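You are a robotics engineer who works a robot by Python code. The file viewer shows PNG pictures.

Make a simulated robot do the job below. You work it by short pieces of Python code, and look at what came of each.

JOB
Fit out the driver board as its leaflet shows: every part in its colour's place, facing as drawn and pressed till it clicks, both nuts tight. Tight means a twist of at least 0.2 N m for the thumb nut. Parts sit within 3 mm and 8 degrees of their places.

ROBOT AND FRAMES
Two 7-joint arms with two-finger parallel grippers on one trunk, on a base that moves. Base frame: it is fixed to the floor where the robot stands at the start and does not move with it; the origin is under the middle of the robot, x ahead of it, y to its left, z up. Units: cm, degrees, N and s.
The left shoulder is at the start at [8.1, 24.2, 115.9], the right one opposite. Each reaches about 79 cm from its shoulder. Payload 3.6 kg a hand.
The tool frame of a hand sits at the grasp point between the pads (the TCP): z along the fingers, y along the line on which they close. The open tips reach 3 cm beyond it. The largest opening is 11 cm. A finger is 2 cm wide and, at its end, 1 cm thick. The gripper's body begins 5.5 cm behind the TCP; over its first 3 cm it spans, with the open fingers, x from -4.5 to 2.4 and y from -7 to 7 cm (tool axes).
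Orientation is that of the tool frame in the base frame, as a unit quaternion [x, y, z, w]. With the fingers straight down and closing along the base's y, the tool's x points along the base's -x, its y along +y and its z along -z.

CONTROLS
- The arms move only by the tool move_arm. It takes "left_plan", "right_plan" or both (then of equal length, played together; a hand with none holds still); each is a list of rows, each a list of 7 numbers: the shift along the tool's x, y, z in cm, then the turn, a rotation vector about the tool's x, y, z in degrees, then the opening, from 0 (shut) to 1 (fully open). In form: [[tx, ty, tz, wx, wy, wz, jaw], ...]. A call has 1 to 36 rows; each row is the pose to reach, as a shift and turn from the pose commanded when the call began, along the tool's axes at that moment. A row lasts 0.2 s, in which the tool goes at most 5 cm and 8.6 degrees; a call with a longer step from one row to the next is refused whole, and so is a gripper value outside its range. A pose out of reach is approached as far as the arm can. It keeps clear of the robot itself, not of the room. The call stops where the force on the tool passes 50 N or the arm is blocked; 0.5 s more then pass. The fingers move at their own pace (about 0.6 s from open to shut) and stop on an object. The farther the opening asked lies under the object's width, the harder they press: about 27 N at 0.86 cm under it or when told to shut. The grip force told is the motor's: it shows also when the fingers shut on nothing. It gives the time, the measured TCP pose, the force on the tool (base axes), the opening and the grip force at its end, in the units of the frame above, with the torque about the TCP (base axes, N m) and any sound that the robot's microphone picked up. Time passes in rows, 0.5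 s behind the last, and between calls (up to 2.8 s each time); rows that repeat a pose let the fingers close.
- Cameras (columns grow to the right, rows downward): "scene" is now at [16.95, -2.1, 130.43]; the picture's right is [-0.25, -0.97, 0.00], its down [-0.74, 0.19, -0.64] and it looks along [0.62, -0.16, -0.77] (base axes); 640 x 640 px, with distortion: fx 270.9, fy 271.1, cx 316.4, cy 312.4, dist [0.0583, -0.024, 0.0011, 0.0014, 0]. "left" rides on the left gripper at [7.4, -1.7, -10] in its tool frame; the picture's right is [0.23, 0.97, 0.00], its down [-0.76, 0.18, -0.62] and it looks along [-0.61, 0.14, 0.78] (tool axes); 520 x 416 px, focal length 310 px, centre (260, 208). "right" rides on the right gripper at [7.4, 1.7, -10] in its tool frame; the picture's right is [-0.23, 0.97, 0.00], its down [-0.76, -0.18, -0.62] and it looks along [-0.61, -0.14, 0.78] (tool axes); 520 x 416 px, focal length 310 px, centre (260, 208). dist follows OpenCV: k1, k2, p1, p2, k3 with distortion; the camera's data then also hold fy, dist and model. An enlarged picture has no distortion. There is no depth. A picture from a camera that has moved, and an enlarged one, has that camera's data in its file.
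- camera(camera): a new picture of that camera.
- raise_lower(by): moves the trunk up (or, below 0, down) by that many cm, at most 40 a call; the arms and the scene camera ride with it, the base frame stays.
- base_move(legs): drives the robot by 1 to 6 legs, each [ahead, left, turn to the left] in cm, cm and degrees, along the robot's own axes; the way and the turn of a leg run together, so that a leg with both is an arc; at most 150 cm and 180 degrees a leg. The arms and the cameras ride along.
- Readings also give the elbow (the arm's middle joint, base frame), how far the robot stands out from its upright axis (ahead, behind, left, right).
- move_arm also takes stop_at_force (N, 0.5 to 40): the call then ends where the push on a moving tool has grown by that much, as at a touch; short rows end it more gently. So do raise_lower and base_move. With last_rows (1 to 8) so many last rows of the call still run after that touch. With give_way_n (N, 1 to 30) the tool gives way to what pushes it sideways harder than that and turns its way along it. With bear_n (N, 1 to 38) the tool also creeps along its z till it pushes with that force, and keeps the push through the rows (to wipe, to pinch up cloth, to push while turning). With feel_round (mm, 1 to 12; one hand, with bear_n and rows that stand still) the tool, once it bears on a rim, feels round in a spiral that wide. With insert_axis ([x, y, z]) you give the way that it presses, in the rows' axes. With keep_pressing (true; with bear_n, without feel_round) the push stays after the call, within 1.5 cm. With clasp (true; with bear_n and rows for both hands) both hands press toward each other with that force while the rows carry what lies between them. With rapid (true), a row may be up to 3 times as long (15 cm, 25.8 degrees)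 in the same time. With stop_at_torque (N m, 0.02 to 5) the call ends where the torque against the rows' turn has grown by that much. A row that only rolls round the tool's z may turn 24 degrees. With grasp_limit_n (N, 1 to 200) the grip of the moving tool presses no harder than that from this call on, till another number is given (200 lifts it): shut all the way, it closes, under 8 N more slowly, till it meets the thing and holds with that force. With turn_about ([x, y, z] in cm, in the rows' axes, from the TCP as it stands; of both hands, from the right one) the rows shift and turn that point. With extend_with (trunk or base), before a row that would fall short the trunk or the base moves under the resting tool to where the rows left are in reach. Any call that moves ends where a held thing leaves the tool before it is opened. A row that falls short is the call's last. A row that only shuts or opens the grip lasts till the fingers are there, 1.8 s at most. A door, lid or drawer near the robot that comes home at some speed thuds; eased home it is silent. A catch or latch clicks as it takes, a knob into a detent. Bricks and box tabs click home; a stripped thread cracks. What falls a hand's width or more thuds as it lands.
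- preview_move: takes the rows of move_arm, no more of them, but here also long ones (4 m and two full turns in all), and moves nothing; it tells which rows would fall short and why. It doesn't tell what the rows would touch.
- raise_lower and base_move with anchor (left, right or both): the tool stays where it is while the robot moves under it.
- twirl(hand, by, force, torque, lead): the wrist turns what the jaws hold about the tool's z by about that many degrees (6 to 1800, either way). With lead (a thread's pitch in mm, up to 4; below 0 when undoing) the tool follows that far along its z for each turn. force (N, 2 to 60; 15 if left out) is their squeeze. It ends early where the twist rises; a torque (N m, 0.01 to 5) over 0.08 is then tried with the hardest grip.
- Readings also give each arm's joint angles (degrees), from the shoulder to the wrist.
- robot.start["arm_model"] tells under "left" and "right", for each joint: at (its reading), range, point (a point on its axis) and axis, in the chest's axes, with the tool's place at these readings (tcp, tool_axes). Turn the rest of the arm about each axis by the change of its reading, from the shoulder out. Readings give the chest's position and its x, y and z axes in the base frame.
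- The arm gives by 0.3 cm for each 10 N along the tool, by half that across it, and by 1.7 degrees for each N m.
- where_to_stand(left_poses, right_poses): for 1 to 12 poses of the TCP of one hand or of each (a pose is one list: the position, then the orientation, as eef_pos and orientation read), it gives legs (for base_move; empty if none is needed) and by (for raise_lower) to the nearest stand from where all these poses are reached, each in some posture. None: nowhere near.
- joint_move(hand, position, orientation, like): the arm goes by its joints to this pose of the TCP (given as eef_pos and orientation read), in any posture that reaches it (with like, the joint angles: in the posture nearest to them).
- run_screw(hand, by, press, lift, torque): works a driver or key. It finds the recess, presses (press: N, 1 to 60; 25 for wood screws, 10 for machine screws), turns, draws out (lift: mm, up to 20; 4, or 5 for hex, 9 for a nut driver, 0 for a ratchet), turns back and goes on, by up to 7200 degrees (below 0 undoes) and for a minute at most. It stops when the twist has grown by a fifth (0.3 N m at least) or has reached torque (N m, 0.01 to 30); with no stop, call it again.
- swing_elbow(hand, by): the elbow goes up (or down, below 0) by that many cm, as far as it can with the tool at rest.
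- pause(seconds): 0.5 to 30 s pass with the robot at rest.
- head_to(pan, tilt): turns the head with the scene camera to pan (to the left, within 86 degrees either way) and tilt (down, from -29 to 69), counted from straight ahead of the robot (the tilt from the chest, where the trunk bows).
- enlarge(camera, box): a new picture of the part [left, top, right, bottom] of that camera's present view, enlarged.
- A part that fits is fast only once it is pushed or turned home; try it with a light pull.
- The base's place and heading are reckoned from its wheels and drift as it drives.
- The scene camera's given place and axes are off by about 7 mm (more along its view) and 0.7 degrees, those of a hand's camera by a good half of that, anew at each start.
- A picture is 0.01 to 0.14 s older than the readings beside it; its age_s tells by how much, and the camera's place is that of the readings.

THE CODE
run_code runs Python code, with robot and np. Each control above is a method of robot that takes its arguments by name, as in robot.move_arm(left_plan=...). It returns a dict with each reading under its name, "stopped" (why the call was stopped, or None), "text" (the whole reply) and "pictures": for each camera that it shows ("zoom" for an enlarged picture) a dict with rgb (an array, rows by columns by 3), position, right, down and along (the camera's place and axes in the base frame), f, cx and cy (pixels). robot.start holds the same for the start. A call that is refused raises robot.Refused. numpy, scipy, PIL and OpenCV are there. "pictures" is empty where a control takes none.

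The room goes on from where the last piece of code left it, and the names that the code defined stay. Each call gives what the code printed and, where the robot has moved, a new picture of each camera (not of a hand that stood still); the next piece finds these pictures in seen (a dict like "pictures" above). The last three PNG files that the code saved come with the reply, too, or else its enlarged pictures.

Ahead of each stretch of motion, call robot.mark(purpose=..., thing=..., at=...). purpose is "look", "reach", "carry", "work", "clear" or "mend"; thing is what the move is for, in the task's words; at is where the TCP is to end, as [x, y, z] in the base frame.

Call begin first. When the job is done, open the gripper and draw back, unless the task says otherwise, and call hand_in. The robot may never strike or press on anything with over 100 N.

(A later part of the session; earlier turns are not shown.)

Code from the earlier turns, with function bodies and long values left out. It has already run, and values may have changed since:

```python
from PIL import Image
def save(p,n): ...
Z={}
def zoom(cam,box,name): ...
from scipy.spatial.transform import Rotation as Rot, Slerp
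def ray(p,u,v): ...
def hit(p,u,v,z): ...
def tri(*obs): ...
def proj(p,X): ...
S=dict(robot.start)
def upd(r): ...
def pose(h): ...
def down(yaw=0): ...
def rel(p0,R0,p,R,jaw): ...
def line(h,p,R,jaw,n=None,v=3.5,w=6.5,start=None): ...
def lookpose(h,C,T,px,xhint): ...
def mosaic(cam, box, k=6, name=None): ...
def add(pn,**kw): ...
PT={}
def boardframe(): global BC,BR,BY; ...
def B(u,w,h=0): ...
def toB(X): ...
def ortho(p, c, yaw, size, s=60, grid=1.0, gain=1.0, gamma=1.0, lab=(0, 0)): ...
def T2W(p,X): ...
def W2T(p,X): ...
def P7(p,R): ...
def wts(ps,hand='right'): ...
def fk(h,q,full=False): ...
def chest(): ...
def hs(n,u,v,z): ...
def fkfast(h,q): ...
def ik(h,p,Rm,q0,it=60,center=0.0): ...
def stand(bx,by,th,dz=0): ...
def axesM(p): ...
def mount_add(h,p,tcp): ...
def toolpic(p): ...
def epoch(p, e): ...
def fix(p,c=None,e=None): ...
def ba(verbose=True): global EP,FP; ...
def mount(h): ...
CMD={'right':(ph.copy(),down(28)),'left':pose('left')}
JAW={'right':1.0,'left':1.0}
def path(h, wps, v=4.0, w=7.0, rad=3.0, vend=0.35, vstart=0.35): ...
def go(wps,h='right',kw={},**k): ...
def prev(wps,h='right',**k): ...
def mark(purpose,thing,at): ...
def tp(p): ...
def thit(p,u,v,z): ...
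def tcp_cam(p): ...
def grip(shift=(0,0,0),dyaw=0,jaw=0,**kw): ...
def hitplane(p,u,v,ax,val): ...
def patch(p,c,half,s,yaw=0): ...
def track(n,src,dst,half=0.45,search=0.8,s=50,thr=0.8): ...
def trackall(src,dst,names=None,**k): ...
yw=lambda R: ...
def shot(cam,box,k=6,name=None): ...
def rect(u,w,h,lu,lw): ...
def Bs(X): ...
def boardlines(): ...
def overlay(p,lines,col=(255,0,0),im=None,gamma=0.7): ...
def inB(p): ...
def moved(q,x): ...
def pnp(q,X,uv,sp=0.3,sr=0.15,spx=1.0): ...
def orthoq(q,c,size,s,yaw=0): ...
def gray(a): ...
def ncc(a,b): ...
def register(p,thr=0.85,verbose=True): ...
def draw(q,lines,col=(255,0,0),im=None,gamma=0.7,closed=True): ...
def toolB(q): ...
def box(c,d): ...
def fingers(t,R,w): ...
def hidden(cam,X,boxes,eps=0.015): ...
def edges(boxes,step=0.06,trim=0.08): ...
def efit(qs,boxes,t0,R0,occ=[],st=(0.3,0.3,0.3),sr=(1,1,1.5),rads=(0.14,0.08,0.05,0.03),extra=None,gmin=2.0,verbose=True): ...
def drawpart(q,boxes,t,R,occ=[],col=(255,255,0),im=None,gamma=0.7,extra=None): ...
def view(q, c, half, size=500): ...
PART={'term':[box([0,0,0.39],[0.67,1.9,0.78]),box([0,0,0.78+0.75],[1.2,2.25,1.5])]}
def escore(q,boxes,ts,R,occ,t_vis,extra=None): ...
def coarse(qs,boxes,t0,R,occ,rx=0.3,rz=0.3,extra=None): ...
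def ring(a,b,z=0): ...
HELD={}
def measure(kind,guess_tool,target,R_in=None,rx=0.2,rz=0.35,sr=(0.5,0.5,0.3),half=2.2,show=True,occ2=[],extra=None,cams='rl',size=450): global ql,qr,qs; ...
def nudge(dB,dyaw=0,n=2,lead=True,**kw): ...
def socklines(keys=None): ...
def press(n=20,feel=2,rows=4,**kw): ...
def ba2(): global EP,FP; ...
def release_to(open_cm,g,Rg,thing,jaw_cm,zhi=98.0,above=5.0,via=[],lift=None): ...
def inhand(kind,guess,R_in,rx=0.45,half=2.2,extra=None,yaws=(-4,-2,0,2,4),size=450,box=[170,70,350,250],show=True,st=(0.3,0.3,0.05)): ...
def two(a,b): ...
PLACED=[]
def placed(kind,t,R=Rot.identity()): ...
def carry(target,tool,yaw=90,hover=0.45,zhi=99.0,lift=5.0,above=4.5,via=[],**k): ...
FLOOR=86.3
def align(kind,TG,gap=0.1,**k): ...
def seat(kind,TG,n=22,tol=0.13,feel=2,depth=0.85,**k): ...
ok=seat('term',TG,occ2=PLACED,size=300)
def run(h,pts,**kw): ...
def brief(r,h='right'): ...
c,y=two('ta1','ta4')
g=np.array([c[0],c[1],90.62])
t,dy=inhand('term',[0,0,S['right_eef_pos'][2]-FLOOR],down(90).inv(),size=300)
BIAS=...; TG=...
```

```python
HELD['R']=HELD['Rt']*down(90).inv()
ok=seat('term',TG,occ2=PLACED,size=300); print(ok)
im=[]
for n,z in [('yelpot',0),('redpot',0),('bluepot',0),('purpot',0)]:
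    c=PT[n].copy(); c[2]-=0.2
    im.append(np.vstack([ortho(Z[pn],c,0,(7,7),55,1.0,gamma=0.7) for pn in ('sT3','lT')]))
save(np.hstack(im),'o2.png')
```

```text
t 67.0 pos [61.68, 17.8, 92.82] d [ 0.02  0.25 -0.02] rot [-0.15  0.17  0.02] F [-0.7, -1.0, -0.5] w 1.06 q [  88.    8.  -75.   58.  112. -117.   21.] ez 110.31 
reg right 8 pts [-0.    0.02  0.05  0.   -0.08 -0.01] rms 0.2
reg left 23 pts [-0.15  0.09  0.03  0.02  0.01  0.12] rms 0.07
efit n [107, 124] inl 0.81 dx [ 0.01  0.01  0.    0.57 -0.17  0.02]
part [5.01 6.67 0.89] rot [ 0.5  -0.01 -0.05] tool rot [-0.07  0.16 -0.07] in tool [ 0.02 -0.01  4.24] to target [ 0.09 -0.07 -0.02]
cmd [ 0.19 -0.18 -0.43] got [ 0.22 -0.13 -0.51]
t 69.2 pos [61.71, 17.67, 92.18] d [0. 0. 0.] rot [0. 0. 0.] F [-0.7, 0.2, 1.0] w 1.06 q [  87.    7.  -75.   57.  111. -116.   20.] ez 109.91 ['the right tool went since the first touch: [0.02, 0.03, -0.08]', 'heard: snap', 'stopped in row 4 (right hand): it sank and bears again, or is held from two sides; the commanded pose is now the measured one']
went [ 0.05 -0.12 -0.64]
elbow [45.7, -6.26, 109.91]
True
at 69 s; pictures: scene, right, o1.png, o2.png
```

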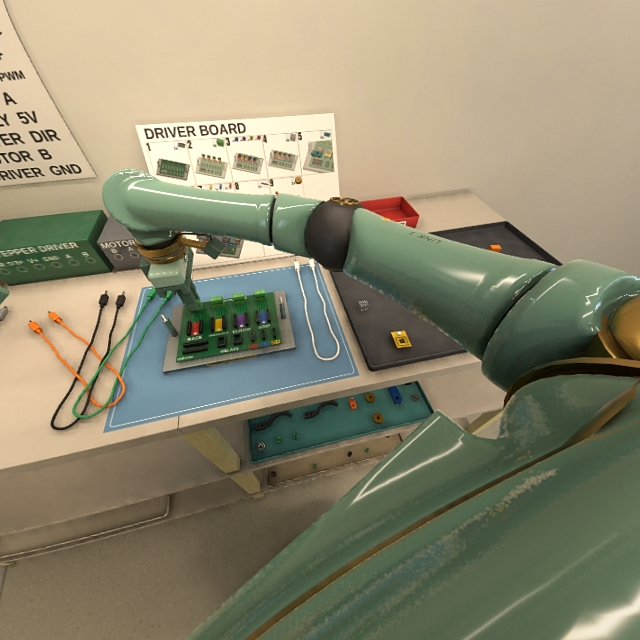

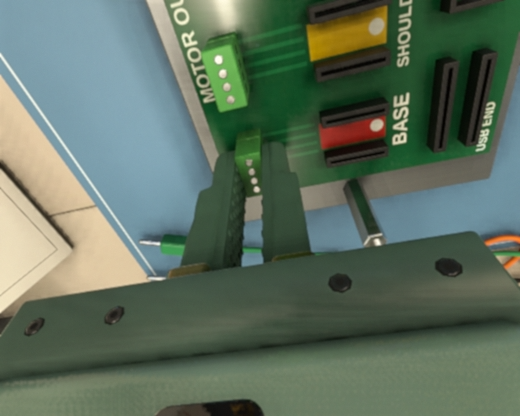

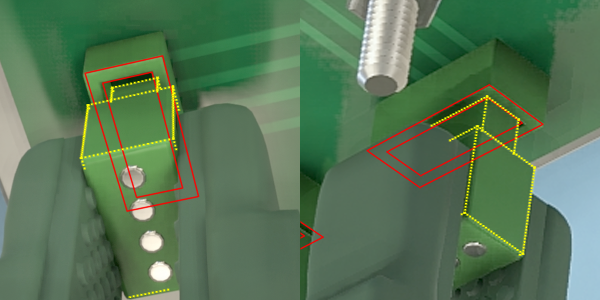

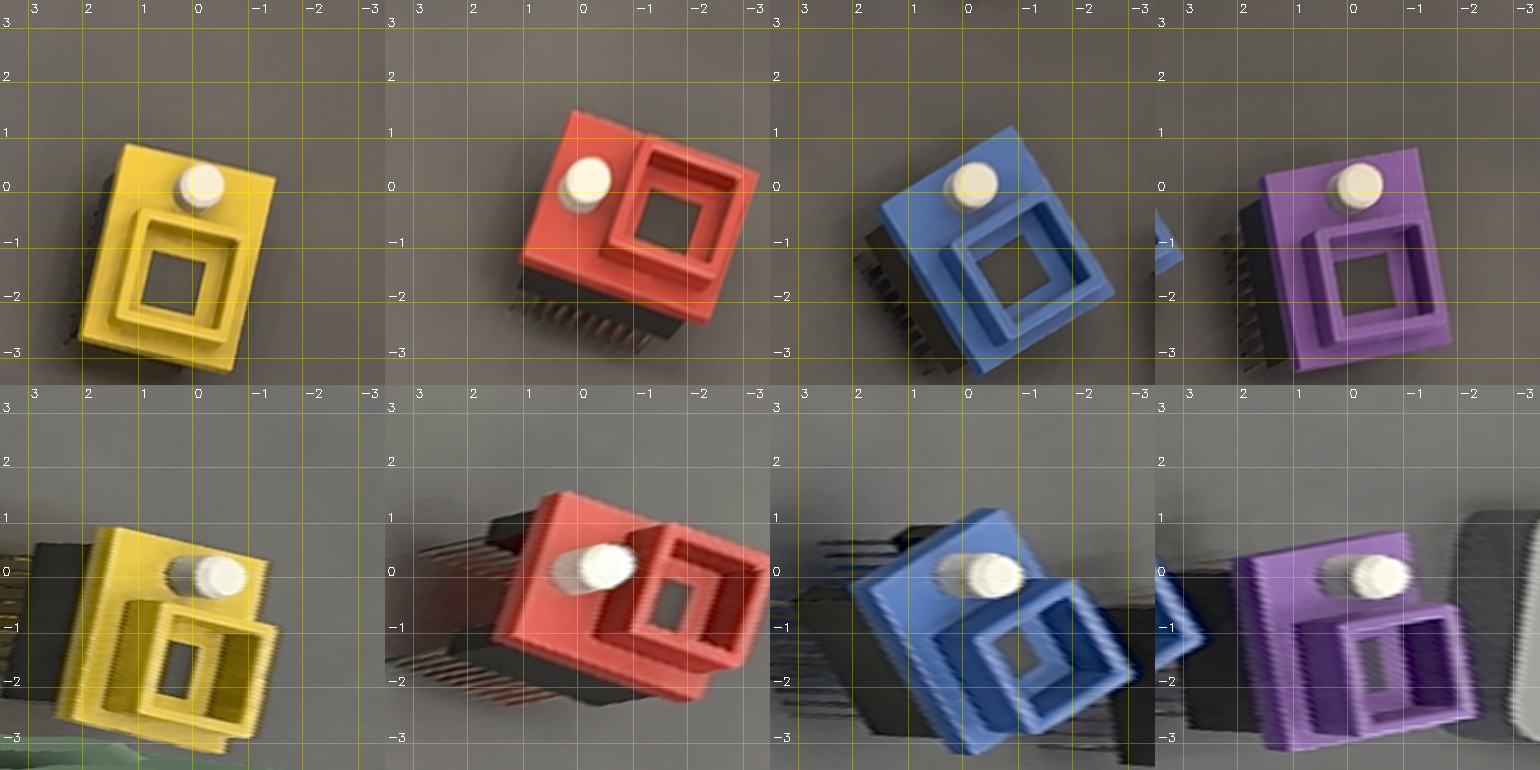

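```python
placed('term',[5.1,6.6,0.1])
def drv(hp=0.55,hh=0.4,tb=0.16,hf=0.35,uf=0.5,lh=2.6,wh=0.26):
    zt=hp+hh+tb
    return [box([0,0,zt-tb/2],[3.6,2.8,tb]),box([uf,0,zt+hf/2],[1.9,1.9,hf])]+[box([0,s*1.1,hp+hh/2],[lh,wh,hh]) for s in(1,-1)]
PART['drv']=drv()
DR={}
ims=[]
for n,a in [('yel',-13),('red',70),('blue',33),('pur',11)]:
    R0=Rot.from_euler('z',a+180,degrees=True); t0=PT[n+'pot']+R0.apply([1.25,0,0]); t0[2]=86.45
    qs_=[fix(Z[k]) for k in('sT3','sT1','lT')]
    t,R=efit(qs_,PART['drv'][:1],t0,R0,sr=(.1,.1,3),rads=(0.2,0.1,0.06,0.04)); DR[n]=(t,R.as_euler('zyx',degrees=True)[0]); print(n,DR[n])
    if n in('red','yel'):
        ims.append(np.hstack([drawpart(view(q,t+[0,0,0.8],2.7,450),PART['drv'],t,R,col=(0,255,255),gamma=0.55) for q in (qs_[0],qs_[2])]))
save(np.vstack(ims),'o1.png')
```

```text
efit n [248, 296, 299] inl 0.73 dx [ 0.06 -0.05  0.01 -1.13  0.26 -0.08]
yel (array([ 39.87, -18.04,  86.46]), np.float64(166.9263546545279))
efit n [262, 293, 216] inl 0.81 dx [-0.04  0.07  0.11  0.29 -0.02  1.1 ]
red (array([ 56.78, -22.63,  86.56]), np.float64(-108.89940446515499))
efit n [332, 278, 292] inl 0.82 dx [ 0.05 -0.02 -0.02 -0.72  0.02 -1.62]
blue (array([ 41.71, -28.94,  86.43]), np.float64(-148.61897618216673))
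efit n [295, 274, 254] inl 0.7 dx [ 0.06 -0.01 -0.03 -0.03  0.02 -0.82]
pur (array([ 40.91, -34.25,  86.42]), np.float64(-169.8158648330891))
at 69 s; pictures: o1.png
```

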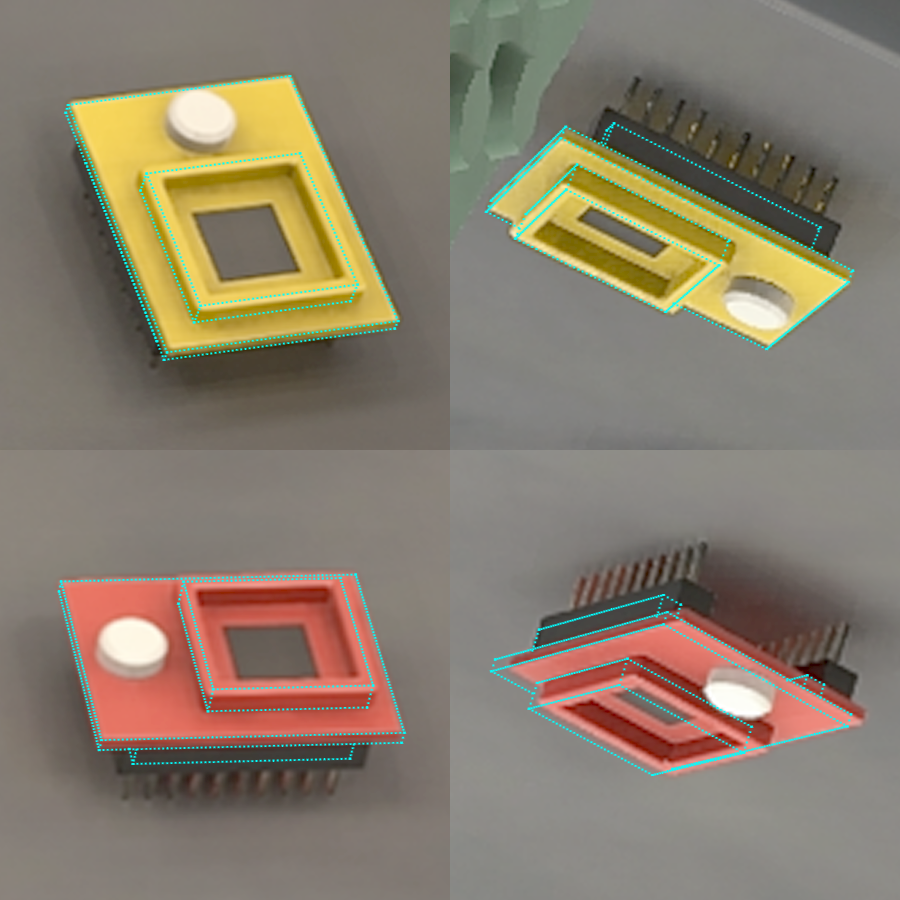

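```python
PART['drv']=drv(hp=0.55,hh=0.45,uf=0.43,lh=2.85,wh=0.45,hf=0.32)
t,y=DR['yel']; g=np.array([t[0],t[1],90.0])
via=[(np.array([50,-2,98.]),down(125),3.6/11)]
p,R=CMD['right']
wps=[(np.array([p[0],p[1],98]),R,2.4/11)]+via+[(g+[1.5,0.5,5],down(y),4.2/11),(g+[0,0,2],down(y),4.2/11),(g,down(y),4.2/11)]
def release_path(open_cm,wps,thing):
    p,R=CMD['right']; j=JAW['right']; JAW['right']=open_cm/11; ok=prev(wps); pts=path('right',wps); JAW['right']=j
    if not ok: return None
    mark('clear',HELD.get('thing','part'),p); run('right',[(p,R,open_cm/11)])
    mark('reach',thing,wps[-1][0]); HELD['thing']=thing
    return run('right',pts)
r=release_path(2.4,wps,'yellow driver module')
if r: t,dy=inhand('drv',[0,0,S['right_eef_pos'][2]-FLOOR],down(0).inv(),size=700,half=2.8)
```

```text
17 rows: every row is in reach
t 69.8 pos [61.83, 17.82, 91.98] d [ 0.12  0.15 -0.2 ] rot [-0.07  0.09 -0.  ] F [-0.1, 0.0, -0.1] w 2.39 q [  87.    7.  -75.   57.  110. -116.   20.] ez 110.07 
t 73.7 pos [39.96, -18.14, 89.74] d [ 0.09 -0.1  -0.26] rot [ 0.11 -0.01  0.1 ] F [-0.2, 0.3, 0.2] w 4.29 q [ 46.  91. -55. 141. 104. -93. -72.] ez 115.73 
efit n [441] inl 0.96 dx [ 0.02  0.02 -0.05  0.04  0.03 -0.07]
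in tool [-0.19  0.11  3.39] dyaw 0.07
at 74 s; pictures: scene, right, o1.png
```

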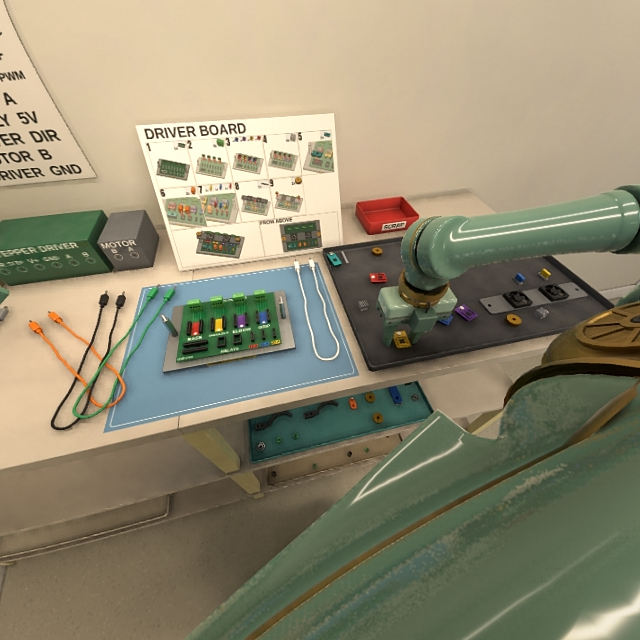

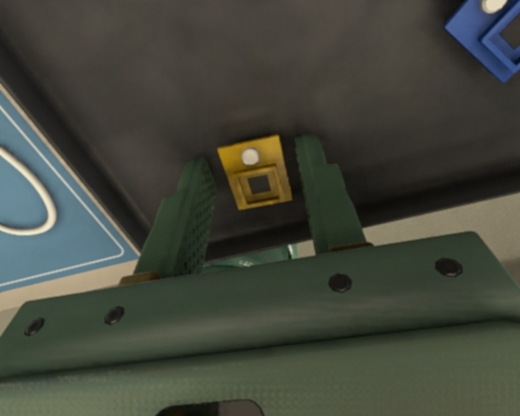

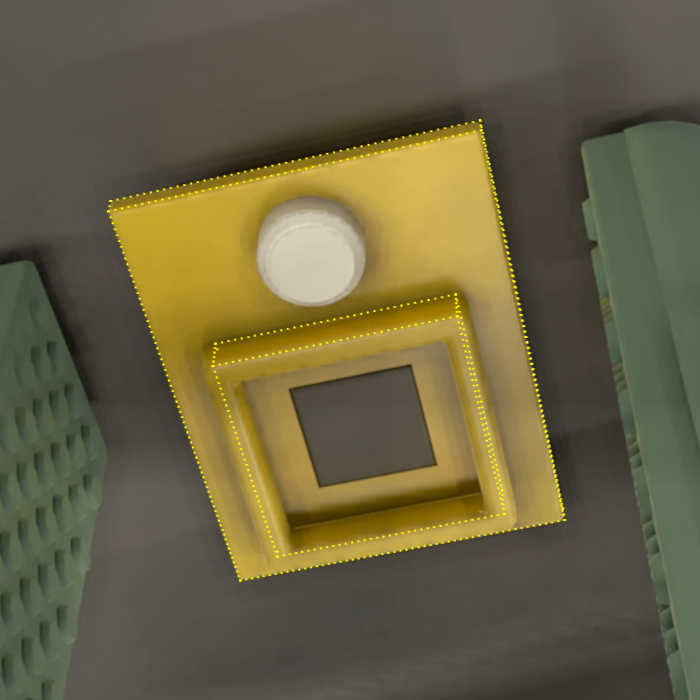

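```python
PART['drv']=drv(hp=0.55,hh=0.45,uf=0.5,lh=2.85,wh=0.45,hf=0.33); PART['drv'][1]=box([0.5,0,1.16+0.165],[2.04,2.04,0.33])
r=grip((t[0],t[1],-0.3),0)
t,dy=inhand('drv',[0,0,3.69],down(0).inv(),rx=0.25,yaws=(0,),size=400,half=2.8,st=(.3,.3,.2))
save(np.array(Image.open('o1.png')),'o2.png')
tool=t.copy(); TG=np.array([0,2.2,0.8]); BIAS=np.array([-0.1,-0.05,0])
p,R=CMD['right']; g=B(*TG)
via=[(np.array([46,-8,98.5]),down(100),0),(np.array([53,8,99]),down(25),0)]
r=carry(TG+BIAS,tool,yaw=0,hover=0.5,lift=3.0,via=via,zhi=97.5,above=3) if S['right_width']>2.4 else None
if r: measure('drv',tool,TG,R_in=down(0).inv(),occ2=PLACED,rx=0.3,half=3,size=500,cams='rls')
```

```text
t 74.4 pos [39.76, -18.19, 90.25] d [ 0.1  -0.09 -0.05] rot [-0.   -0.    0.22] F [0.6, 0.7, -0.2] w 2.7 q [ 47.  92. -55. 142. 104. -93. -72.] ez 115.76 
efit n [364] inl 0.95 dx [-0.01  0.01 -0.01 -0.6  -0.02 -0.14]
in tool [0.04 0.   3.68] dyaw 0.14
29 rows: every row is in reach
t 80.6 pos [56.19, 14.21, 92.47] d [ 0.25 -0.03 -0.21] rot [0.01 0.11 0.15] F [0.0, 0.6, -0.2] w 2.7 q [  93.   20.  -88.   83.  118. -107.  121.] ez 112.81 
reg right 11 pts [-0.07  0.21  0.    0.03  0.04  0.02] rms 0.17
reg left 23 pts [-0.14  0.09  0.03  0.01  0.02  0.1 ] rms 0.06
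reg scene 21 pts [-0.06 -0.03 -0.03 -0.01 -0.06  0.05] rms 0.13
efit n [360, 202, 275] inl 0.81 dx [ 0.01  0.    0.02 -0.2  -0.82 -0.1 ]
part [0.07 2.39 1.03] rot [-0.16 -0.64  0.06] tool rot [0.04 0.18 0.16] in tool [-0.02 -0.03  3.75] to target [-0.07 -0.19 -0.23]
at 81 s; pictures: scene, right, o2.png, o1.png
```

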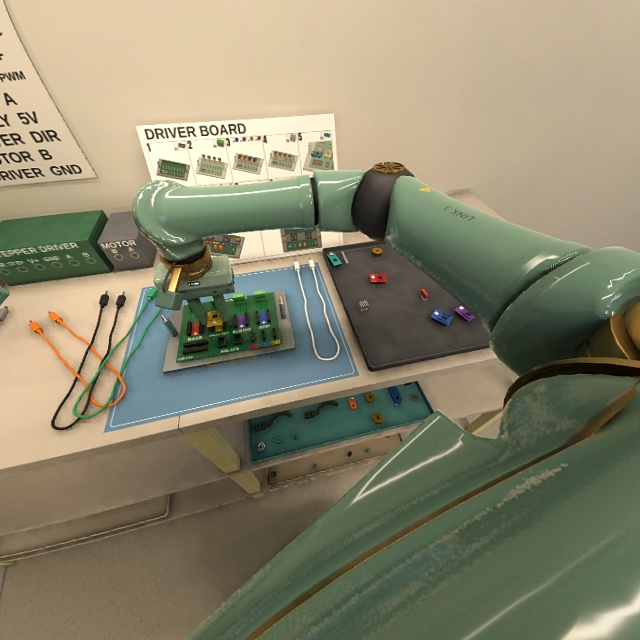

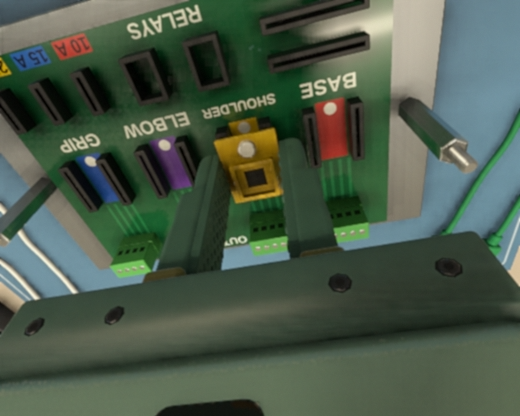

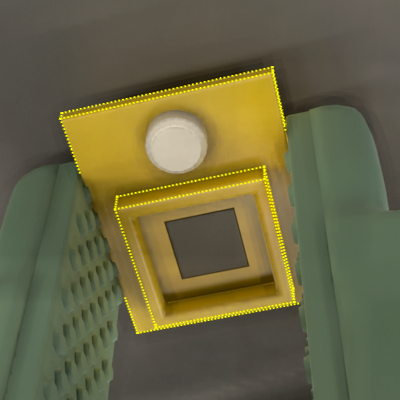

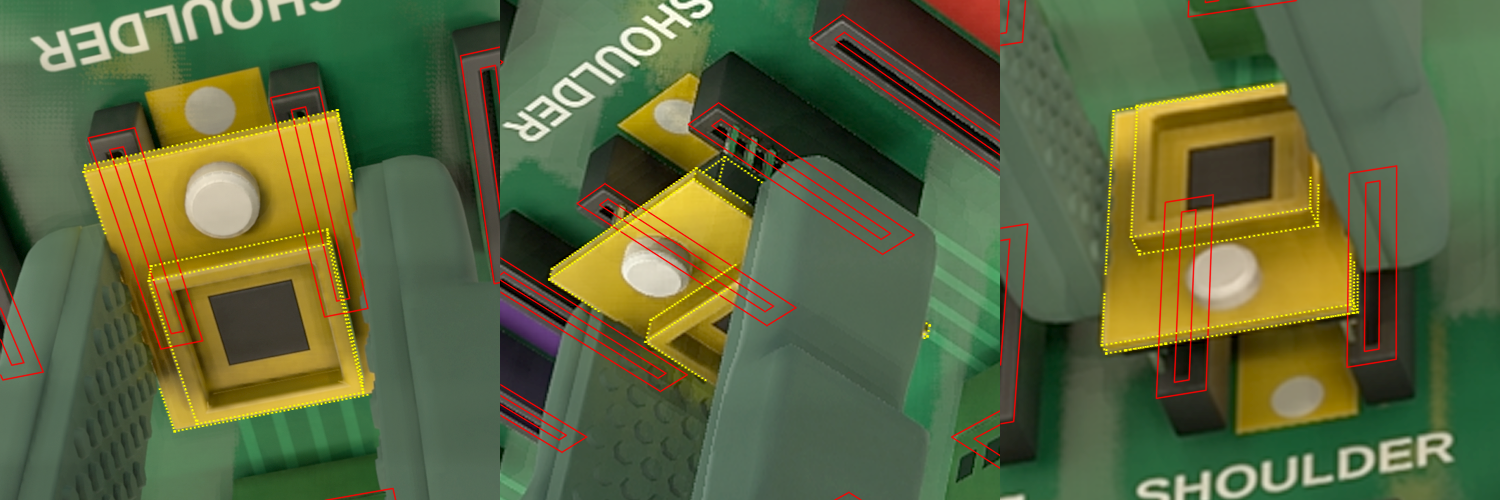

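```python
ok=seat('drv',TG,n=22,tol=0.1,depth=0.65,R_in=down(0).inv(),occ2=PLACED,half=3,size=400,cams='rls'); print(ok)
measure('drv',HELD['tool'],[0,2.2,0.25],R_in=down(0).inv(),occ2=PLACED,rx=0.15,half=3,size=450,cams='rls');
```

```text
t 81.2 pos [56.09, 14.16, 92.5] d [ 0.22  0.09 -0.05] rot [0.   0.   0.15] F [1.4, -0.2, 1.3] w 2.7 q [  93.   21.  -88.   84.  118. -107.  121.] ez 112.79 
reg right 13 pts [-0.06  0.06  0.17  0.03  0.07  0.07] rms 0.19
reg left 23 pts [-0.15  0.06  0.03  0.    0.01  0.11] rms 0.06
reg scene 21 pts [-0.08 -0.05 -0.02 -0.01 -0.06  0.06] rms 0.13
efit n [363, 203, 279] inl 0.82 dx [ 0.   -0.    0.03 -0.5  -0.83 -0.06]
part [0.03 2.18 1.04] rot [-0.47 -0.78  0.15] tool rot [0.03 0.05 0.22] in tool [-0.02 -0.04  3.76] to target [-0.03  0.02 -0.24]
cmd [-0.04 -0.17 -0.13] got [-0.04 -0.22  0.01]
t 85.5 pos [56.02, 14.03, 91.82] d [0. 0. 0.] rot [0. 0. 0.] F [-0.2, 0.3, 0.5] w 2.7 q [  92.   20.  -89.   83.  117. -107.  120.] ez 112.42 ['the right tool went since the first touch: [0.03, 0.01, -0.52]', 'heard: snap', 'stopped in row 4 (right hand): it sank and bears again, or is held from two sides; the commanded pose is now the measured one']
went [-0.05 -0.14 -0.68]
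elbow [47.07, -13.39, 112.42]
True
reg right 12 pts [-0.01  0.09  0.06  0.04  0.08  0.04] rms 0.35
reg left 23 pts [-0.07 -0.09 -0.21 -0.   -0.01  0.07] rms 0.06
reg scene 21 pts [-0.05 -0.06 -0.04 -0.02 -0.06  0.06] rms 0.13
efit n [363, 197, 282] inl 0.78 dx [ 0.02  0.    0.01 -0.53 -0.77 -0.08]
part [0.01 2.17 0.41] rot [-0.66 -0.79  0.19] tool rot [-0.13 -0.02  0.27] in tool [-0.02 -0.04  3.76] to target [-0.01  0.03 -0.16]
at 86 s; pictures: scene, right, o1.png
```

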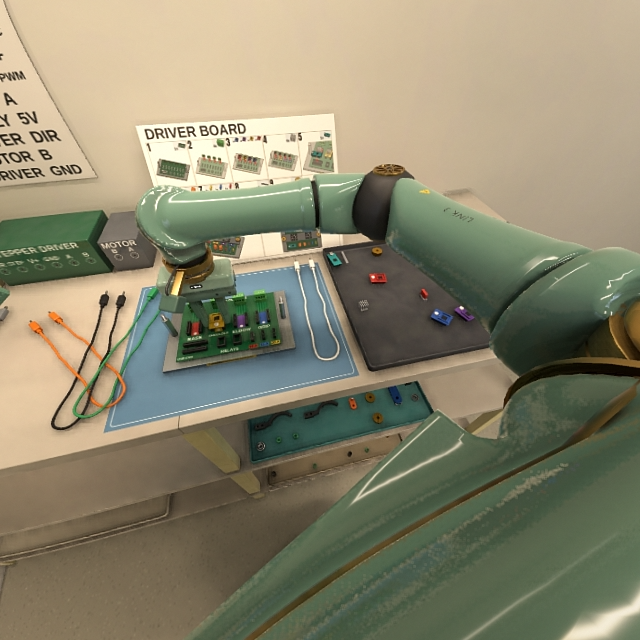

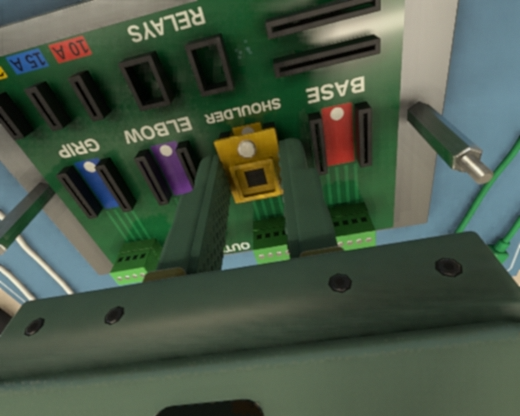

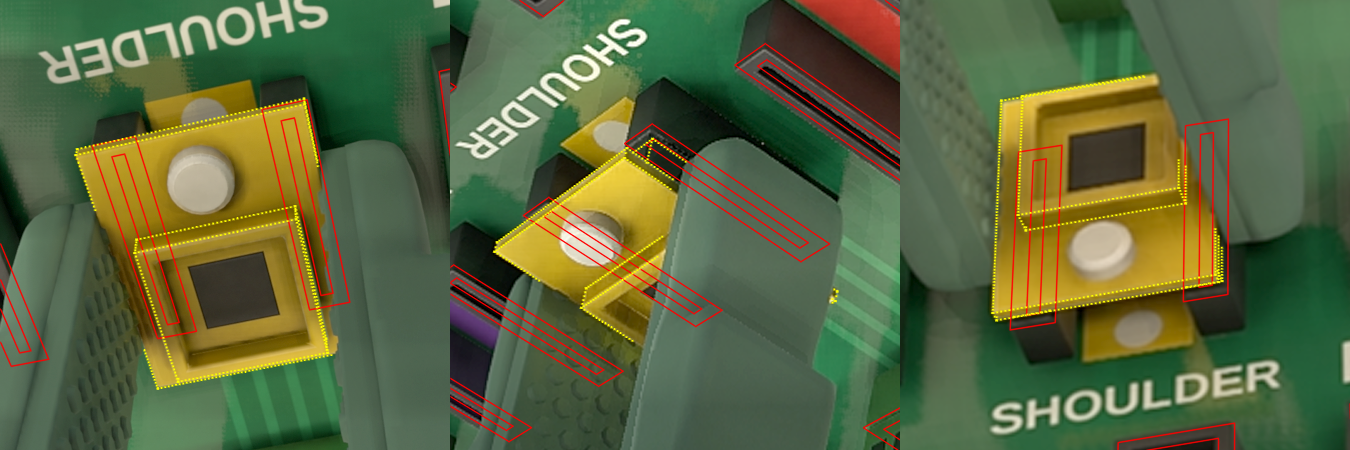

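```python
placed('drv',[0,2.2,0.41])
def pickdrv(n,name,open_cm,via=[]):
    t,y=DR[n]; g=np.array([t[0],t[1],90.12]); p,R=CMD['right']
    wps=[(np.array([p[0],p[1],97.5]),R,open_cm/11)]+via+[(g+[0,0,6],down(y+90),4.9/11),(g,down(y+90),4.9/11)]
    r=release_path(open_cm,wps,name)
    if r: return inhand('drv',[0,0,S['right_eef_pos'][2]-FLOOR-0.05],down(90).inv(),size=450,half=2.9)
t,dy=pickdrv('pur','purple driver module',3.8,via=[(np.array([48,-14,98.]),down(-48),4.9/11)])
ql=register(shot('left',[195,25,400,205],6,'ll'))
save(view(ql,np.array([0,2.2,1]),2.8,600)['rgb']**0.0*0+((view(ql,np.array([0,2.2,1]),2.8,600)['rgb']/255.)**0.5*255) if False else ((view(ql,np.array([0,2.2,1]),2.8,600)['rgb']/255.)**0.5*255).astype(np.uint8),'o2.png')
```

```text
18 rows: every row is in reach
t 86.1 pos [56.19, 14.17, 91.86] d [0.17 0.14 0.04] rot [-0.11  0.01 -0.  ] F [0.6, 0.1, -0.4] w 3.79 q [  92.   20.  -89.   83.  117. -107.  120.] ez 112.42 
t 90.2 pos [41.07, -34.22, 90.15] d [0.16 0.03 0.03] rot [-0.09  0.07 -0.04] F [0.5, 0.1, 0.4] w 4.91 q [ 104.  113. -106.  124.  111.  -97.  136.] ez 114.26 
efit n [524] inl 0.92 dx [ 0.04  0.01 -0.05 -0.08 -0.03  0.17]
in tool [-0.08 -0.17  3.75] dyaw -0.17
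reg left 23 pts [-0.08 -0.08 -0.2   0.   -0.01  0.06] rms 0.05
at 90 s; pictures: scene, right, o1.png, o2.png
```

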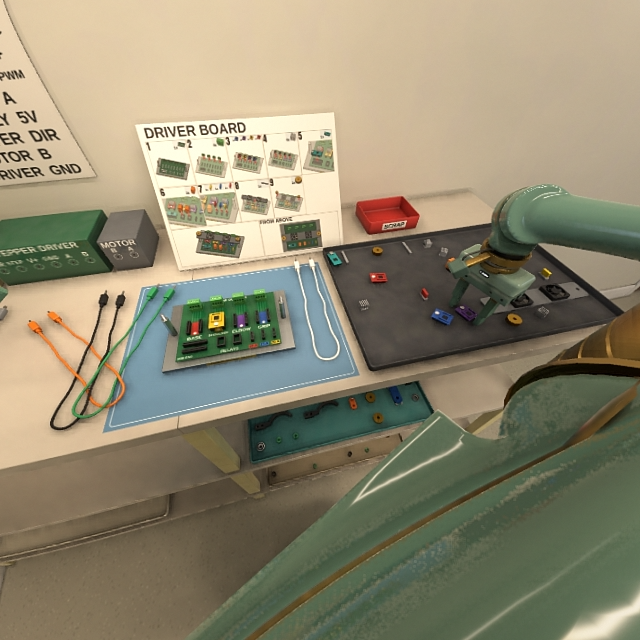

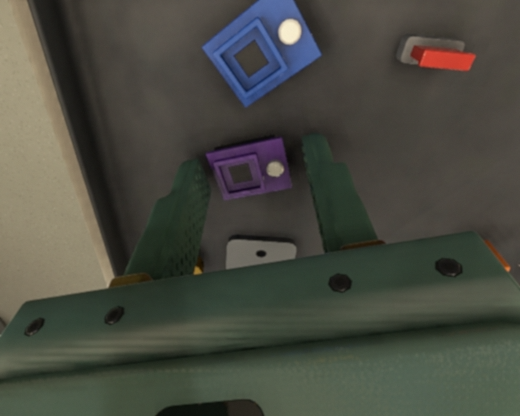

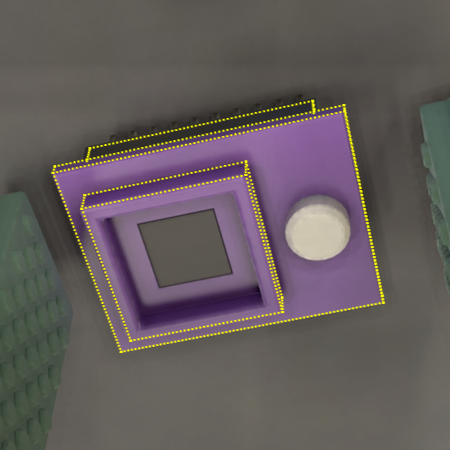

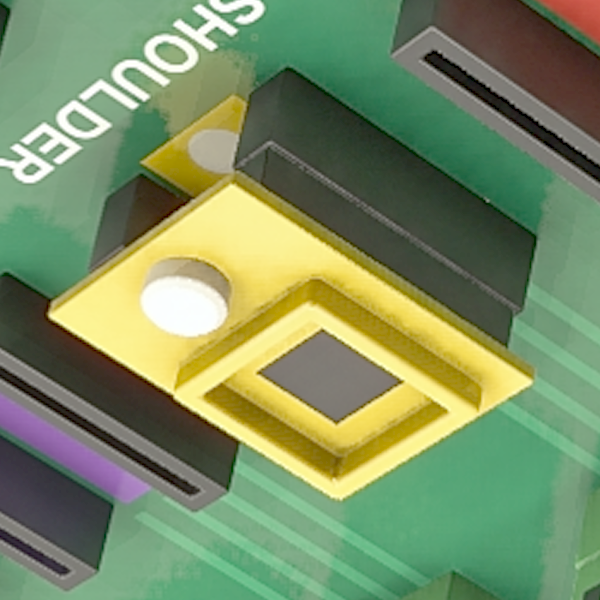

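```python
def finishdrv(w):
    global TG
    t=HELD['pick']; dy=HELD['dyaw']
    grip((t[0],t[1],t[2]-3.7),dy if abs(dy)>1.5 else 0)
    if not 3.3<S['right_width']<3.7: print('bad grip'); return
    t,dy=inhand('drv',[0,0,3.7],down(90).inv(),rx=0.25,yaws=(0,),show=False,st=(.3,.3,.2))
    TG=np.array([0,w,0.85]); r=carry(TG+BIAS,t,hover=0.5,lift=4.0,zhi=98.3,above=3)
    if not r: return
    measure('drv',t,TG,occ2=PLACED,rx=0.3,half=3,size=400,cams='rls'); save(np.array(Image.open('o1.png')),'o2.png')
    if np.abs(HELD['err'][:2]).max()<0.5:
        ok=seat('drv',TG,n=22,tol=0.1,depth=0.65,occ2=PLACED,half=3,show=False,cams='rls'); print(ok)
        measure('drv',HELD['tool'],[0,w,0.41],occ2=PLACED,rx=0.15,half=3,size=400,cams='rls'); return ok
BIAS=np.array([-0.1,-0.1,0])
ok=finishdrv(-2.2)
```

```text
t 91.1 pos [40.77, -34.28, 90.1] d [0.02 0.07 0.03] rot [-0.09  0.07 -0.04] F [0.3, 0.3, 0.4] w 3.5 q [ 104.  113. -106.  124.  111.  -96.  136.] ez 114.62 
efit n [444] inl 0.84 dx [ 0.19  0.04 -0.26 -0.01  1.44  0.27]
in tool [0.03 0.03 3.44] dyaw -0.27
28 rows: every row is in reach
t 97.1 pos [55.26, 9.92, 92.36] d [ 0.03  0.04 -0.13] rot [0.17 0.15 0.02] F [-1.0, -0.4, -0.5] w 3.5 q [  90.   28.  -84.   92.  117. -111.   33.] ez 111.43 
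reg right 9 pts [ 0.01 -0.   -0.   -0.04 -0.09  0.05] rms 0.3
reg left 23 pts [-0.07 -0.   -0.07  0.01 -0.05  0.09] rms 0.07
reg scene 20 pts [-0.05 -0.05 -0.01 -0.02 -0.03  0.05] rms 0.12
efit n [414, 388, 192] inl 0.76 dx [ 0.04 -0.02  0.02 -0.6   0.15  0.03]
part [-0.05 -1.91  1.09] rot [-0.44  0.28  0.04] tool rot [0.15 0.13 0.01] in tool [-0.09 -0.01  3.63] to target [ 0.05 -0.29 -0.24]
t 97.6 pos [55.39, 9.78, 92.44] d [0.17 0.16 0.09] rot [ 0.16 -0.01  0.02] F [0.7, 0.9, 1.2] w 3.54 q [  90.   29.  -84.   93.  117. -111.   33.] ez 111.2 
reg right 8 pts [-0.01 -0.    0.07 -0.05 -0.05  0.  ] rms 0.22
reg left 23 pts [-0.06 -0.01 -0.08  0.   -0.04  0.09] rms 0.07
reg scene 20 pts [-0.06 -0.06 -0.02 -0.02 -0.03  0.04] rms 0.12
efit n [419, 385, 189] inl 0.76 dx [ 0.   -0.05  0.04 -1.92  0.1   0.02]
part [-0.02 -2.25  1.02] rot [-1.72  0.05 -0.  ] tool rot [ 0.2  -0.05 -0.02] in tool [-0.04 -0.02  3.64] to target [ 0.02  0.05 -0.17]
cmd [ 0.03 -0.26 -0.14] got [ 0.03 -0.34 -0.07]
t 101.0 pos [55.27, 9.72, 91.68] d [0. 0. 0.] rot [0. 0. 0.] F [-1.9, 0.0, 0.9] w 3.53 q [  89.   29.  -84.   92.  116. -110.   32.] ez 110.97 ['the right tool went since the first touch: [0.03, -0.03, -0.53]', 'heard: snap', 'stopped in row 4 (right hand): it sank and bears again, or is held from two sides; the commanded pose is now the measured one']
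went [-0.11 -0.08 -0.76]
elbow [46.64, -18.17, 110.97]
True
reg right 8 pts [-0.04 -0.06  0.1  -0.01 -0.07  0.08] rms 0.25
reg left 21 pts [-0.04 -0.15 -0.11 -0.04 -0.04  0.05] rms 0.07
reg scene 20 pts [-0.04 -0.06 -0.03 -0.02 -0.03  0.04] rms 0.12
efit n [389, 382, 120] inl 0.76 dx [-0.01 -0.05  0.02 -1.43  0.09  0.07]
part [-0.   -2.25  0.4 ] rot [-1.13  0.02  0.12] tool rot [ 0.3  -0.07  0.05] in tool [-0.05 -0.01  3.63] to target [0.   0.05 0.01]
at 101 s; pictures: scene, right, o2.png, o1.png
```

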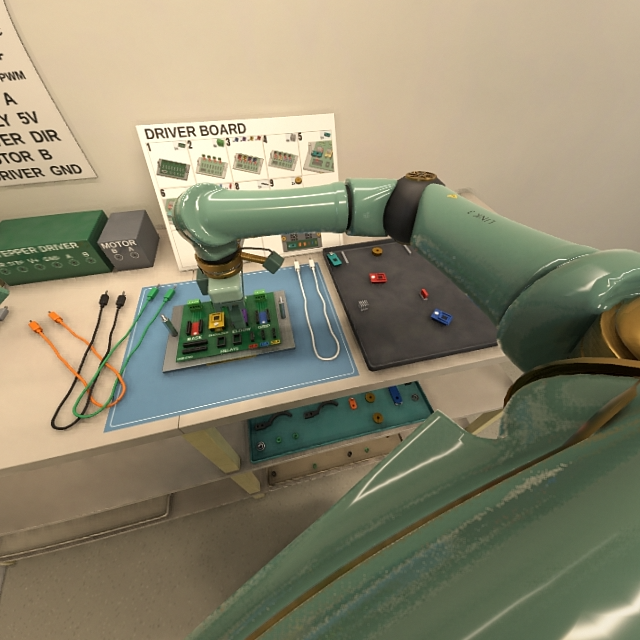

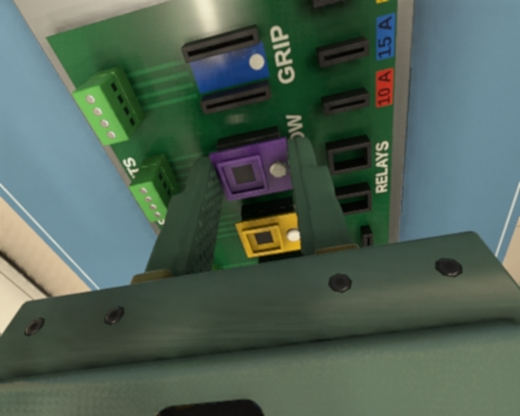

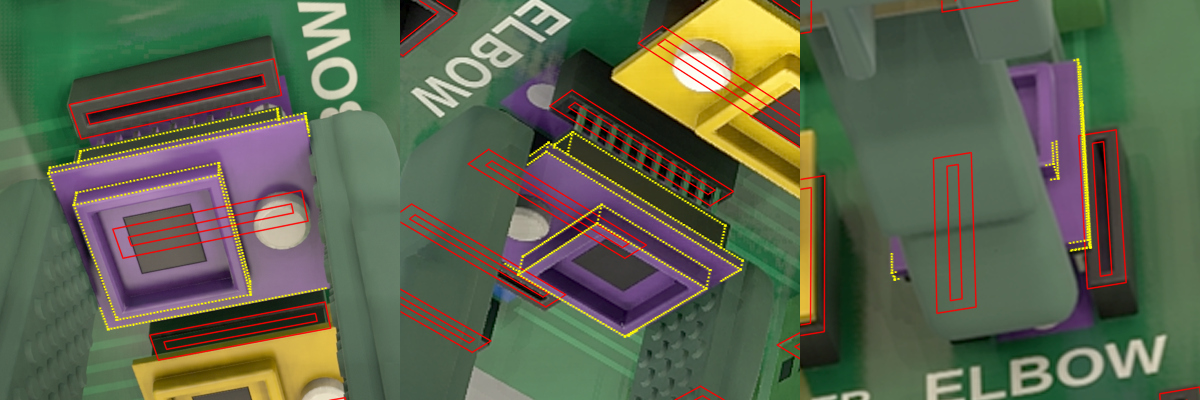

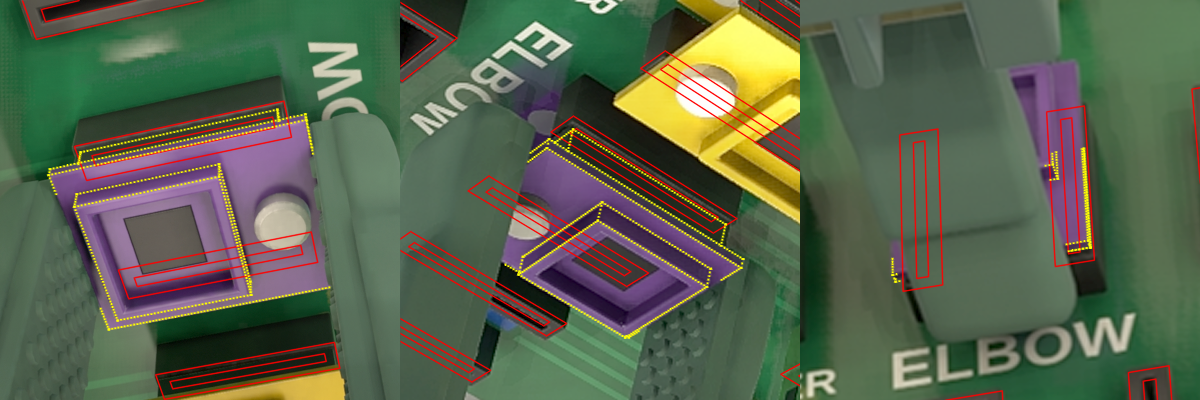

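```python
placed('drv',[0,-2.2,0.41])
PART['drv'][2]=box([0,1.1,0.72],[2.85,0.45,0.56]); PART['drv'][3]=box([0,-1.1,0.72],[2.85,0.45,0.56])
def finishdrv(w):
    global TG
    t=HELD['pick']; dy=HELD['dyaw']
    grip((t[0],t[1],t[2]-3.7),dy if abs(dy)>1.5 else 0)
    if not 3.3<S['right_width']<3.7: print('bad grip'); return
    t,dy=inhand('drv',[0,0,S['right_eef_pos'][2]-FLOOR-0.1],down(90).inv(),rx=0.25,yaws=(0,),show=False,st=(.3,.3,.03))
    TG=np.array([0,w,0.93]); r=carry(TG+BIAS,t,hover=0.45,lift=4.0,zhi=98.5,above=3)
    if not r: return
    measure('drv',t,TG,occ2=PLACED,rx=0.3,half=3,size=300,cams='rl'); a=np.array(Image.open('o1.png'))
    if np.abs(HELD['err'][:2]).max()<0.5:
        ok=seat('drv',TG,n=22,tol=0.1,depth=0.65,occ2=PLACED,half=3,show=False,cams='rl'); print(ok)
        measure('drv',HELD['tool']+0,[0,w,0.41],occ2=PLACED,rx=0.15,half=3,size=300,cams='rl'); save(np.hstack([a,np.array(Image.open('o1.png'))]),'o1.png'); return ok
BIAS=np.array([-0.08,-0.18,0])
t,dy=pickdrv('blue','blue driver module',4.5); save(np.array(Image.open('o1.png'))[::2,::2],'o2.png')
if np.abs(t[:2]).max()<0.45 and abs(dy)<4: ok=finishdrv(-6.6)
```

```text
25 rows: every row is in reach
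t 101.7 pos [55.35, 9.62, 91.66] d [ 0.08 -0.1  -0.02] rot [0.01 0.16 0.  ] F [0.0, 0.2, 0.4] w 4.49 q [  89.   29.  -84.   92.  116. -110.   32.] ez 111.11 
t 107.1 pos [41.81, -28.93, 90.09] d [ 0.1   0.01 -0.03] rot [ 0.   0.  -0.2] F [1.2, 0.3, 0.5] w 4.83 q [ 101.  106. -106.  129.  109.  -95.  126.] ez 115.2 
efit n [532] inl 0.94 dx [ 0.05  0.02 -0.1  -0.   -0.   -0.22]
in tool [-0.07 -0.13  3.64] dyaw 0.22
t 108.1 pos [41.74, -28.97, 90.11] d [ 0.1   0.1  -0.07] rot [ 0.   0.  -0.2] F [0.6, 0.5, 0.2] w 3.49 q [ 101.  106. -106.  129.  109.  -95.  126.] ez 115.2 
efit n [439] inl 0.9 dx [ 0.11  0.03 -0.18 -0.09  1.18 -0.01]
in tool [0.1  0.02 3.53] dyaw 0.01
25 rows: every row is in reach
t 113.5 pos [54.57, 5.5, 92.56] d [ 0.03 -0.02 -0.05] rot [ 0.16 -0.01 -0.39] F [0.4, 1.1, 0.9] w 3.49 q [  91.   37.  -86.  100.  118. -109.   32.] ez 112.33 
reg right 8 pts [ 0.06 -0.03  0.15 -0.06 -0.05  0.02] rms 0.24
reg left 23 pts [-0.04 -0.13 -0.13 -0.02 -0.05  0.08] rms 0.07
efit n [416, 390] inl 0.84 dx [-0.01 -0.01  0.   -0.36  0.35  0.17]
part [ 0.01 -6.47  1.15] rot [-0.22  0.28 -0.32] tool rot [ 0.14 -0.06 -0.49] in tool [-0.04 -0.01  3.74] to target [-0.01 -0.13 -0.22]
t 114.1 pos [54.65, 5.53, 92.58] d [0.13 0.12 0.1 ] rot [ 0.07 -0.09 -0.3 ] F [-0.7, -1.6, 1.0] w 3.49 q [  91.   37.  -86.  100.  118. -109.   32.] ez 112.14 
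reg right 8 pts [-0.   -0.06  0.11 -0.04 -0.07  0.08] rms 0.32
reg left 23 pts [-0.03 -0.15 -0.12 -0.02 -0.05  0.07] rms 0.07
efit n [425, 389] inl 0.85 dx [-0.03 -0.03  0.02 -0.83  0.28  0.14]
part [ 0.04 -6.65  1.11] rot [-0.79  0.3   0.2 ] tool rot [0.04 0.03 0.06] in tool [-0.02 -0.01  3.74] to target [-0.04  0.05 -0.18]
cmd [-0.01 -0.12 -0.12] got [ 0.03 -0.18 -0.04]
t 120.1 pos [54.7, 5.49, 91.82] d [0. 0. 0.] rot [0. 0. 0.] F [-3.4, -0.7, 0.4] w 3.49 q [  90.   37.  -86.  100.  116. -108.   32.] ez 111.84 ['the right tool went since the first touch: [-0.08, 0.0, -0.54]', 'heard: snap', 'stopped in row 4 (right hand): it sank and bears again, or is held from two sides; the commanded pose is now the measured one']
went [ 0.06 -0.03 -0.76]
elbow [45.64, -22.08, 111.84]
True
reg right 7 pts [-0.04 -0.05  0.12  0.    0.01 -0.02] rms 0.1
reg left 22 pts [-0.1  -0.01 -0.24  0.07 -0.06  0.13] rms 0.1
efit n [422, 388] inl 0.84 dx [-0.   -0.03  0.01 -0.77  0.35  0.2 ]
part [ 0.01 -6.65  0.39] rot [-0.39 -0.03 -0.27] tool rot [ 0.39 -0.37 -0.47] in tool [-0.02 -0.01  3.74] to target [-0.01  0.05  0.02]
at 120 s; pictures: scene, right, o2.png, o1.png
```

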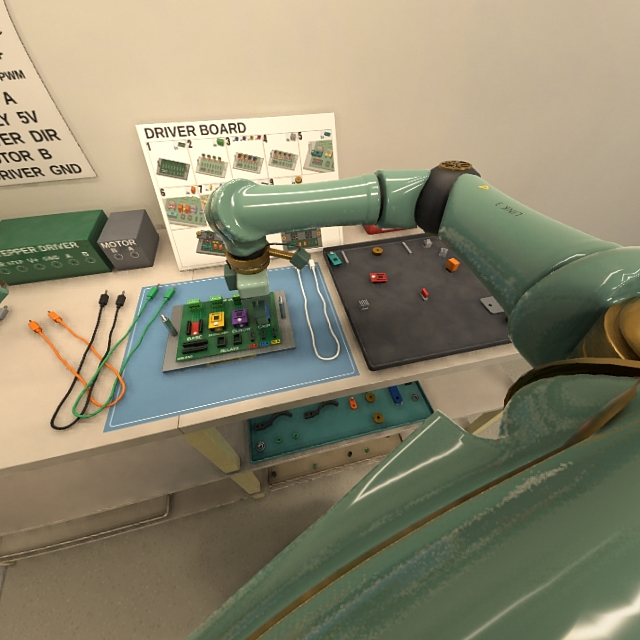

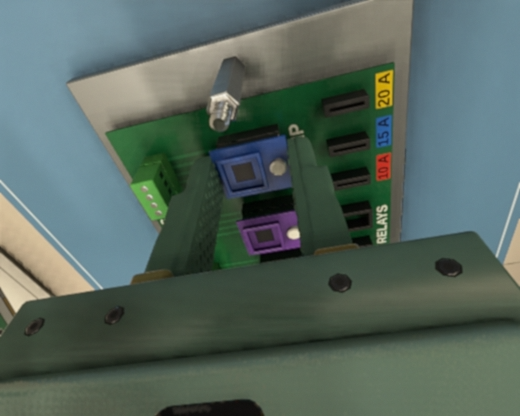

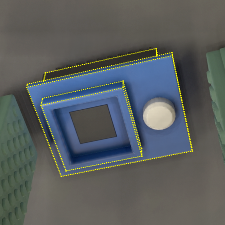

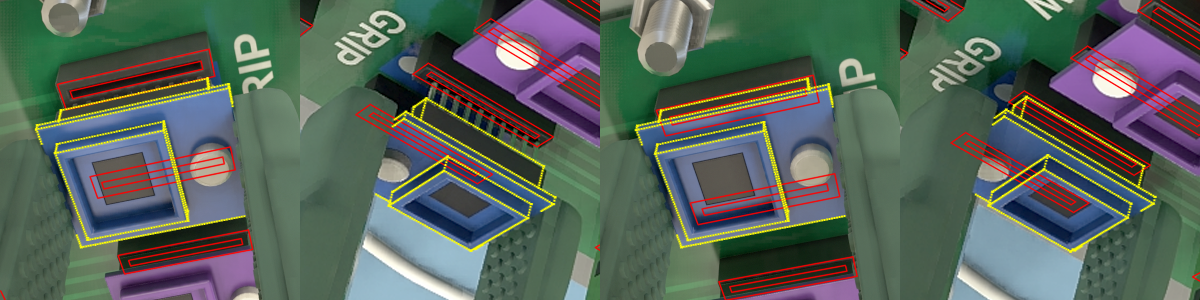

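```python
placed('drv',[0,-6.6,0.41])
_inhand=inhand
def inhand(kind,guess,R_in,st=None,**k): return _inhand(kind,guess,R_in,st=(0.3,0.3,0.003),**k)
BIAS=np.array([-0.06,-0.2,0])
t,dy=pickdrv('red','red driver module',4.5); save(np.array(Image.open('o1.png'))[::2,::2],'o2.png')
if np.abs(t[:2]).max()<0.45 and abs(dy)<4: ok=finishdrv(6.6)
```

```text
19 rows: every row is in reach
t 120.8 pos [54.8, 5.45, 91.84] d [ 0.1  -0.04  0.02] rot [0. 0. 0.] F [-0.3, -0.3, 0.7] w 4.47 q [  90.   37.  -86.  100.  116. -108.   32.] ez 111.84 
t 125.1 pos [56.72, -22.75, 89.95] d [-0.06 -0.12 -0.17] rot [-0.32  0.17  0.01] F [-0.5, 0.1, -0.1] w 4.91 q [ 95.  76. -96. 102. 115. -95.  88.] ez 114.65 
efit n [517] inl 0.99 dx [-0.03  0.01 -0.    0.06 -0.5   0.28]
in tool [-0.18 -0.08  3.6 ] dyaw -0.28
t 125.8 pos [56.87, -22.91, 90.08] d [-0.06 -0.14 -0.14] rot [-0.02 -0.11  0.14] F [1.0, -0.1, 1.3] w 3.5 q [ 95.  76. -96. 101. 115. -95.  88.] ez 114.7 
efit n [408] inl 0.95 dx [-0.02 -0.02 -0.    1.63 -0.43  1.02]
in tool [-0.09 -0.03  3.68] dyaw -1.02
19 rows: every row is in reach
t 130.1 pos [56.64, 18.24, 92.6] d [ 0.07 -0.12 -0.15] rot [ 0.24 -0.1  -0.14] F [0.1, 1.0, -0.9] w 3.5 q [  91.   12.  -85.   74.  117. -110.   31.] ez 111.54 
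reg right 7 pts [ 0.   -0.02 -0.   -0.02 -0.03  0.17] rms 0.12
reg left 23 pts [-0.23 -0.12 -0.06 -0.13  0.    0.02] rms 0.07
efit n [425, 409] inl 0.84 dx [-0.01 -0.01  0.01 -0.57  0.02 -0.2 ]
part [-0.05  6.49  1.28] rot [-0.43 -0.03 -0.28] tool rot [ 0.15 -0.05 -0.09] in tool [-0.05 -0.02  3.66] to target [ 0.05  0.11 -0.35]
t 130.5 pos [56.81, 18.4, 92.47] d [ 0.19 -0.06 -0.03] rot [ 0.07 -0.09 -0.14] F [-0.6, -1.3, 0.1] w 3.5 q [  91.   12.  -85.   73.  117. -110.   30.] ez 111.5 
reg right 7 pts [-0.01  0.09  0.11 -0.   -0.02  0.03] rms 0.12
reg left 23 pts [-0.24 -0.13 -0.05 -0.13  0.    0.02] rms 0.07
efit n [426, 409] inl 0.82 dx [ 0.   -0.    0.   -0.61 -0.03 -0.23]
part [0.01 6.58 1.13] rot [-0.51  0.02 -0.29] tool rot [ 0.1   0.05 -0.06] in tool [-0.04 -0.02  3.66] to target [-0.01  0.02 -0.2 ]
cmd [ 0.03  0.1  -0.25] got [ 0.06  0.09 -0.16]
t 140.9 pos [56.56, 18.38, 91.81] d [0. 0. 0.] rot [0. 0. 0.] F [-3.9, -3.6, 0.7] w 3.5 q [  90.   12.  -85.   72.  116. -110.   29.] ez 111.25 ['the right tool went since the first touch: [0.01, 0.02, -0.48]', 'heard: snap', 'stopped in row 4 (right hand): it sank and bears again, or is held from two sides; the commanded pose is now the measured one']
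went [-0.24 -0.06 -0.66]
elbow [46.39, -8.39, 111.25]
True
reg right 6 pts [-0.03 -0.06  0.12 -0.02 -0.01  0.14] rms 0.12
reg left 21 pts [ 0.03 -0.07 -0.1   0.04 -0.05  0.  ] rms 0.06
efit n [425, 406] inl 0.83 dx [-0.   -0.02 -0.01 -0.55  0.09 -0.13]
part [0.01 6.58 0.39] rot [-0.46  0.07  0.18] tool rot [ 0.09 -0.02  0.31] in tool [-0.04 -0.01  3.66] to target [-0.01  0.02  0.02]
at 141 s; pictures: scene, right, o2.png, o1.png
```

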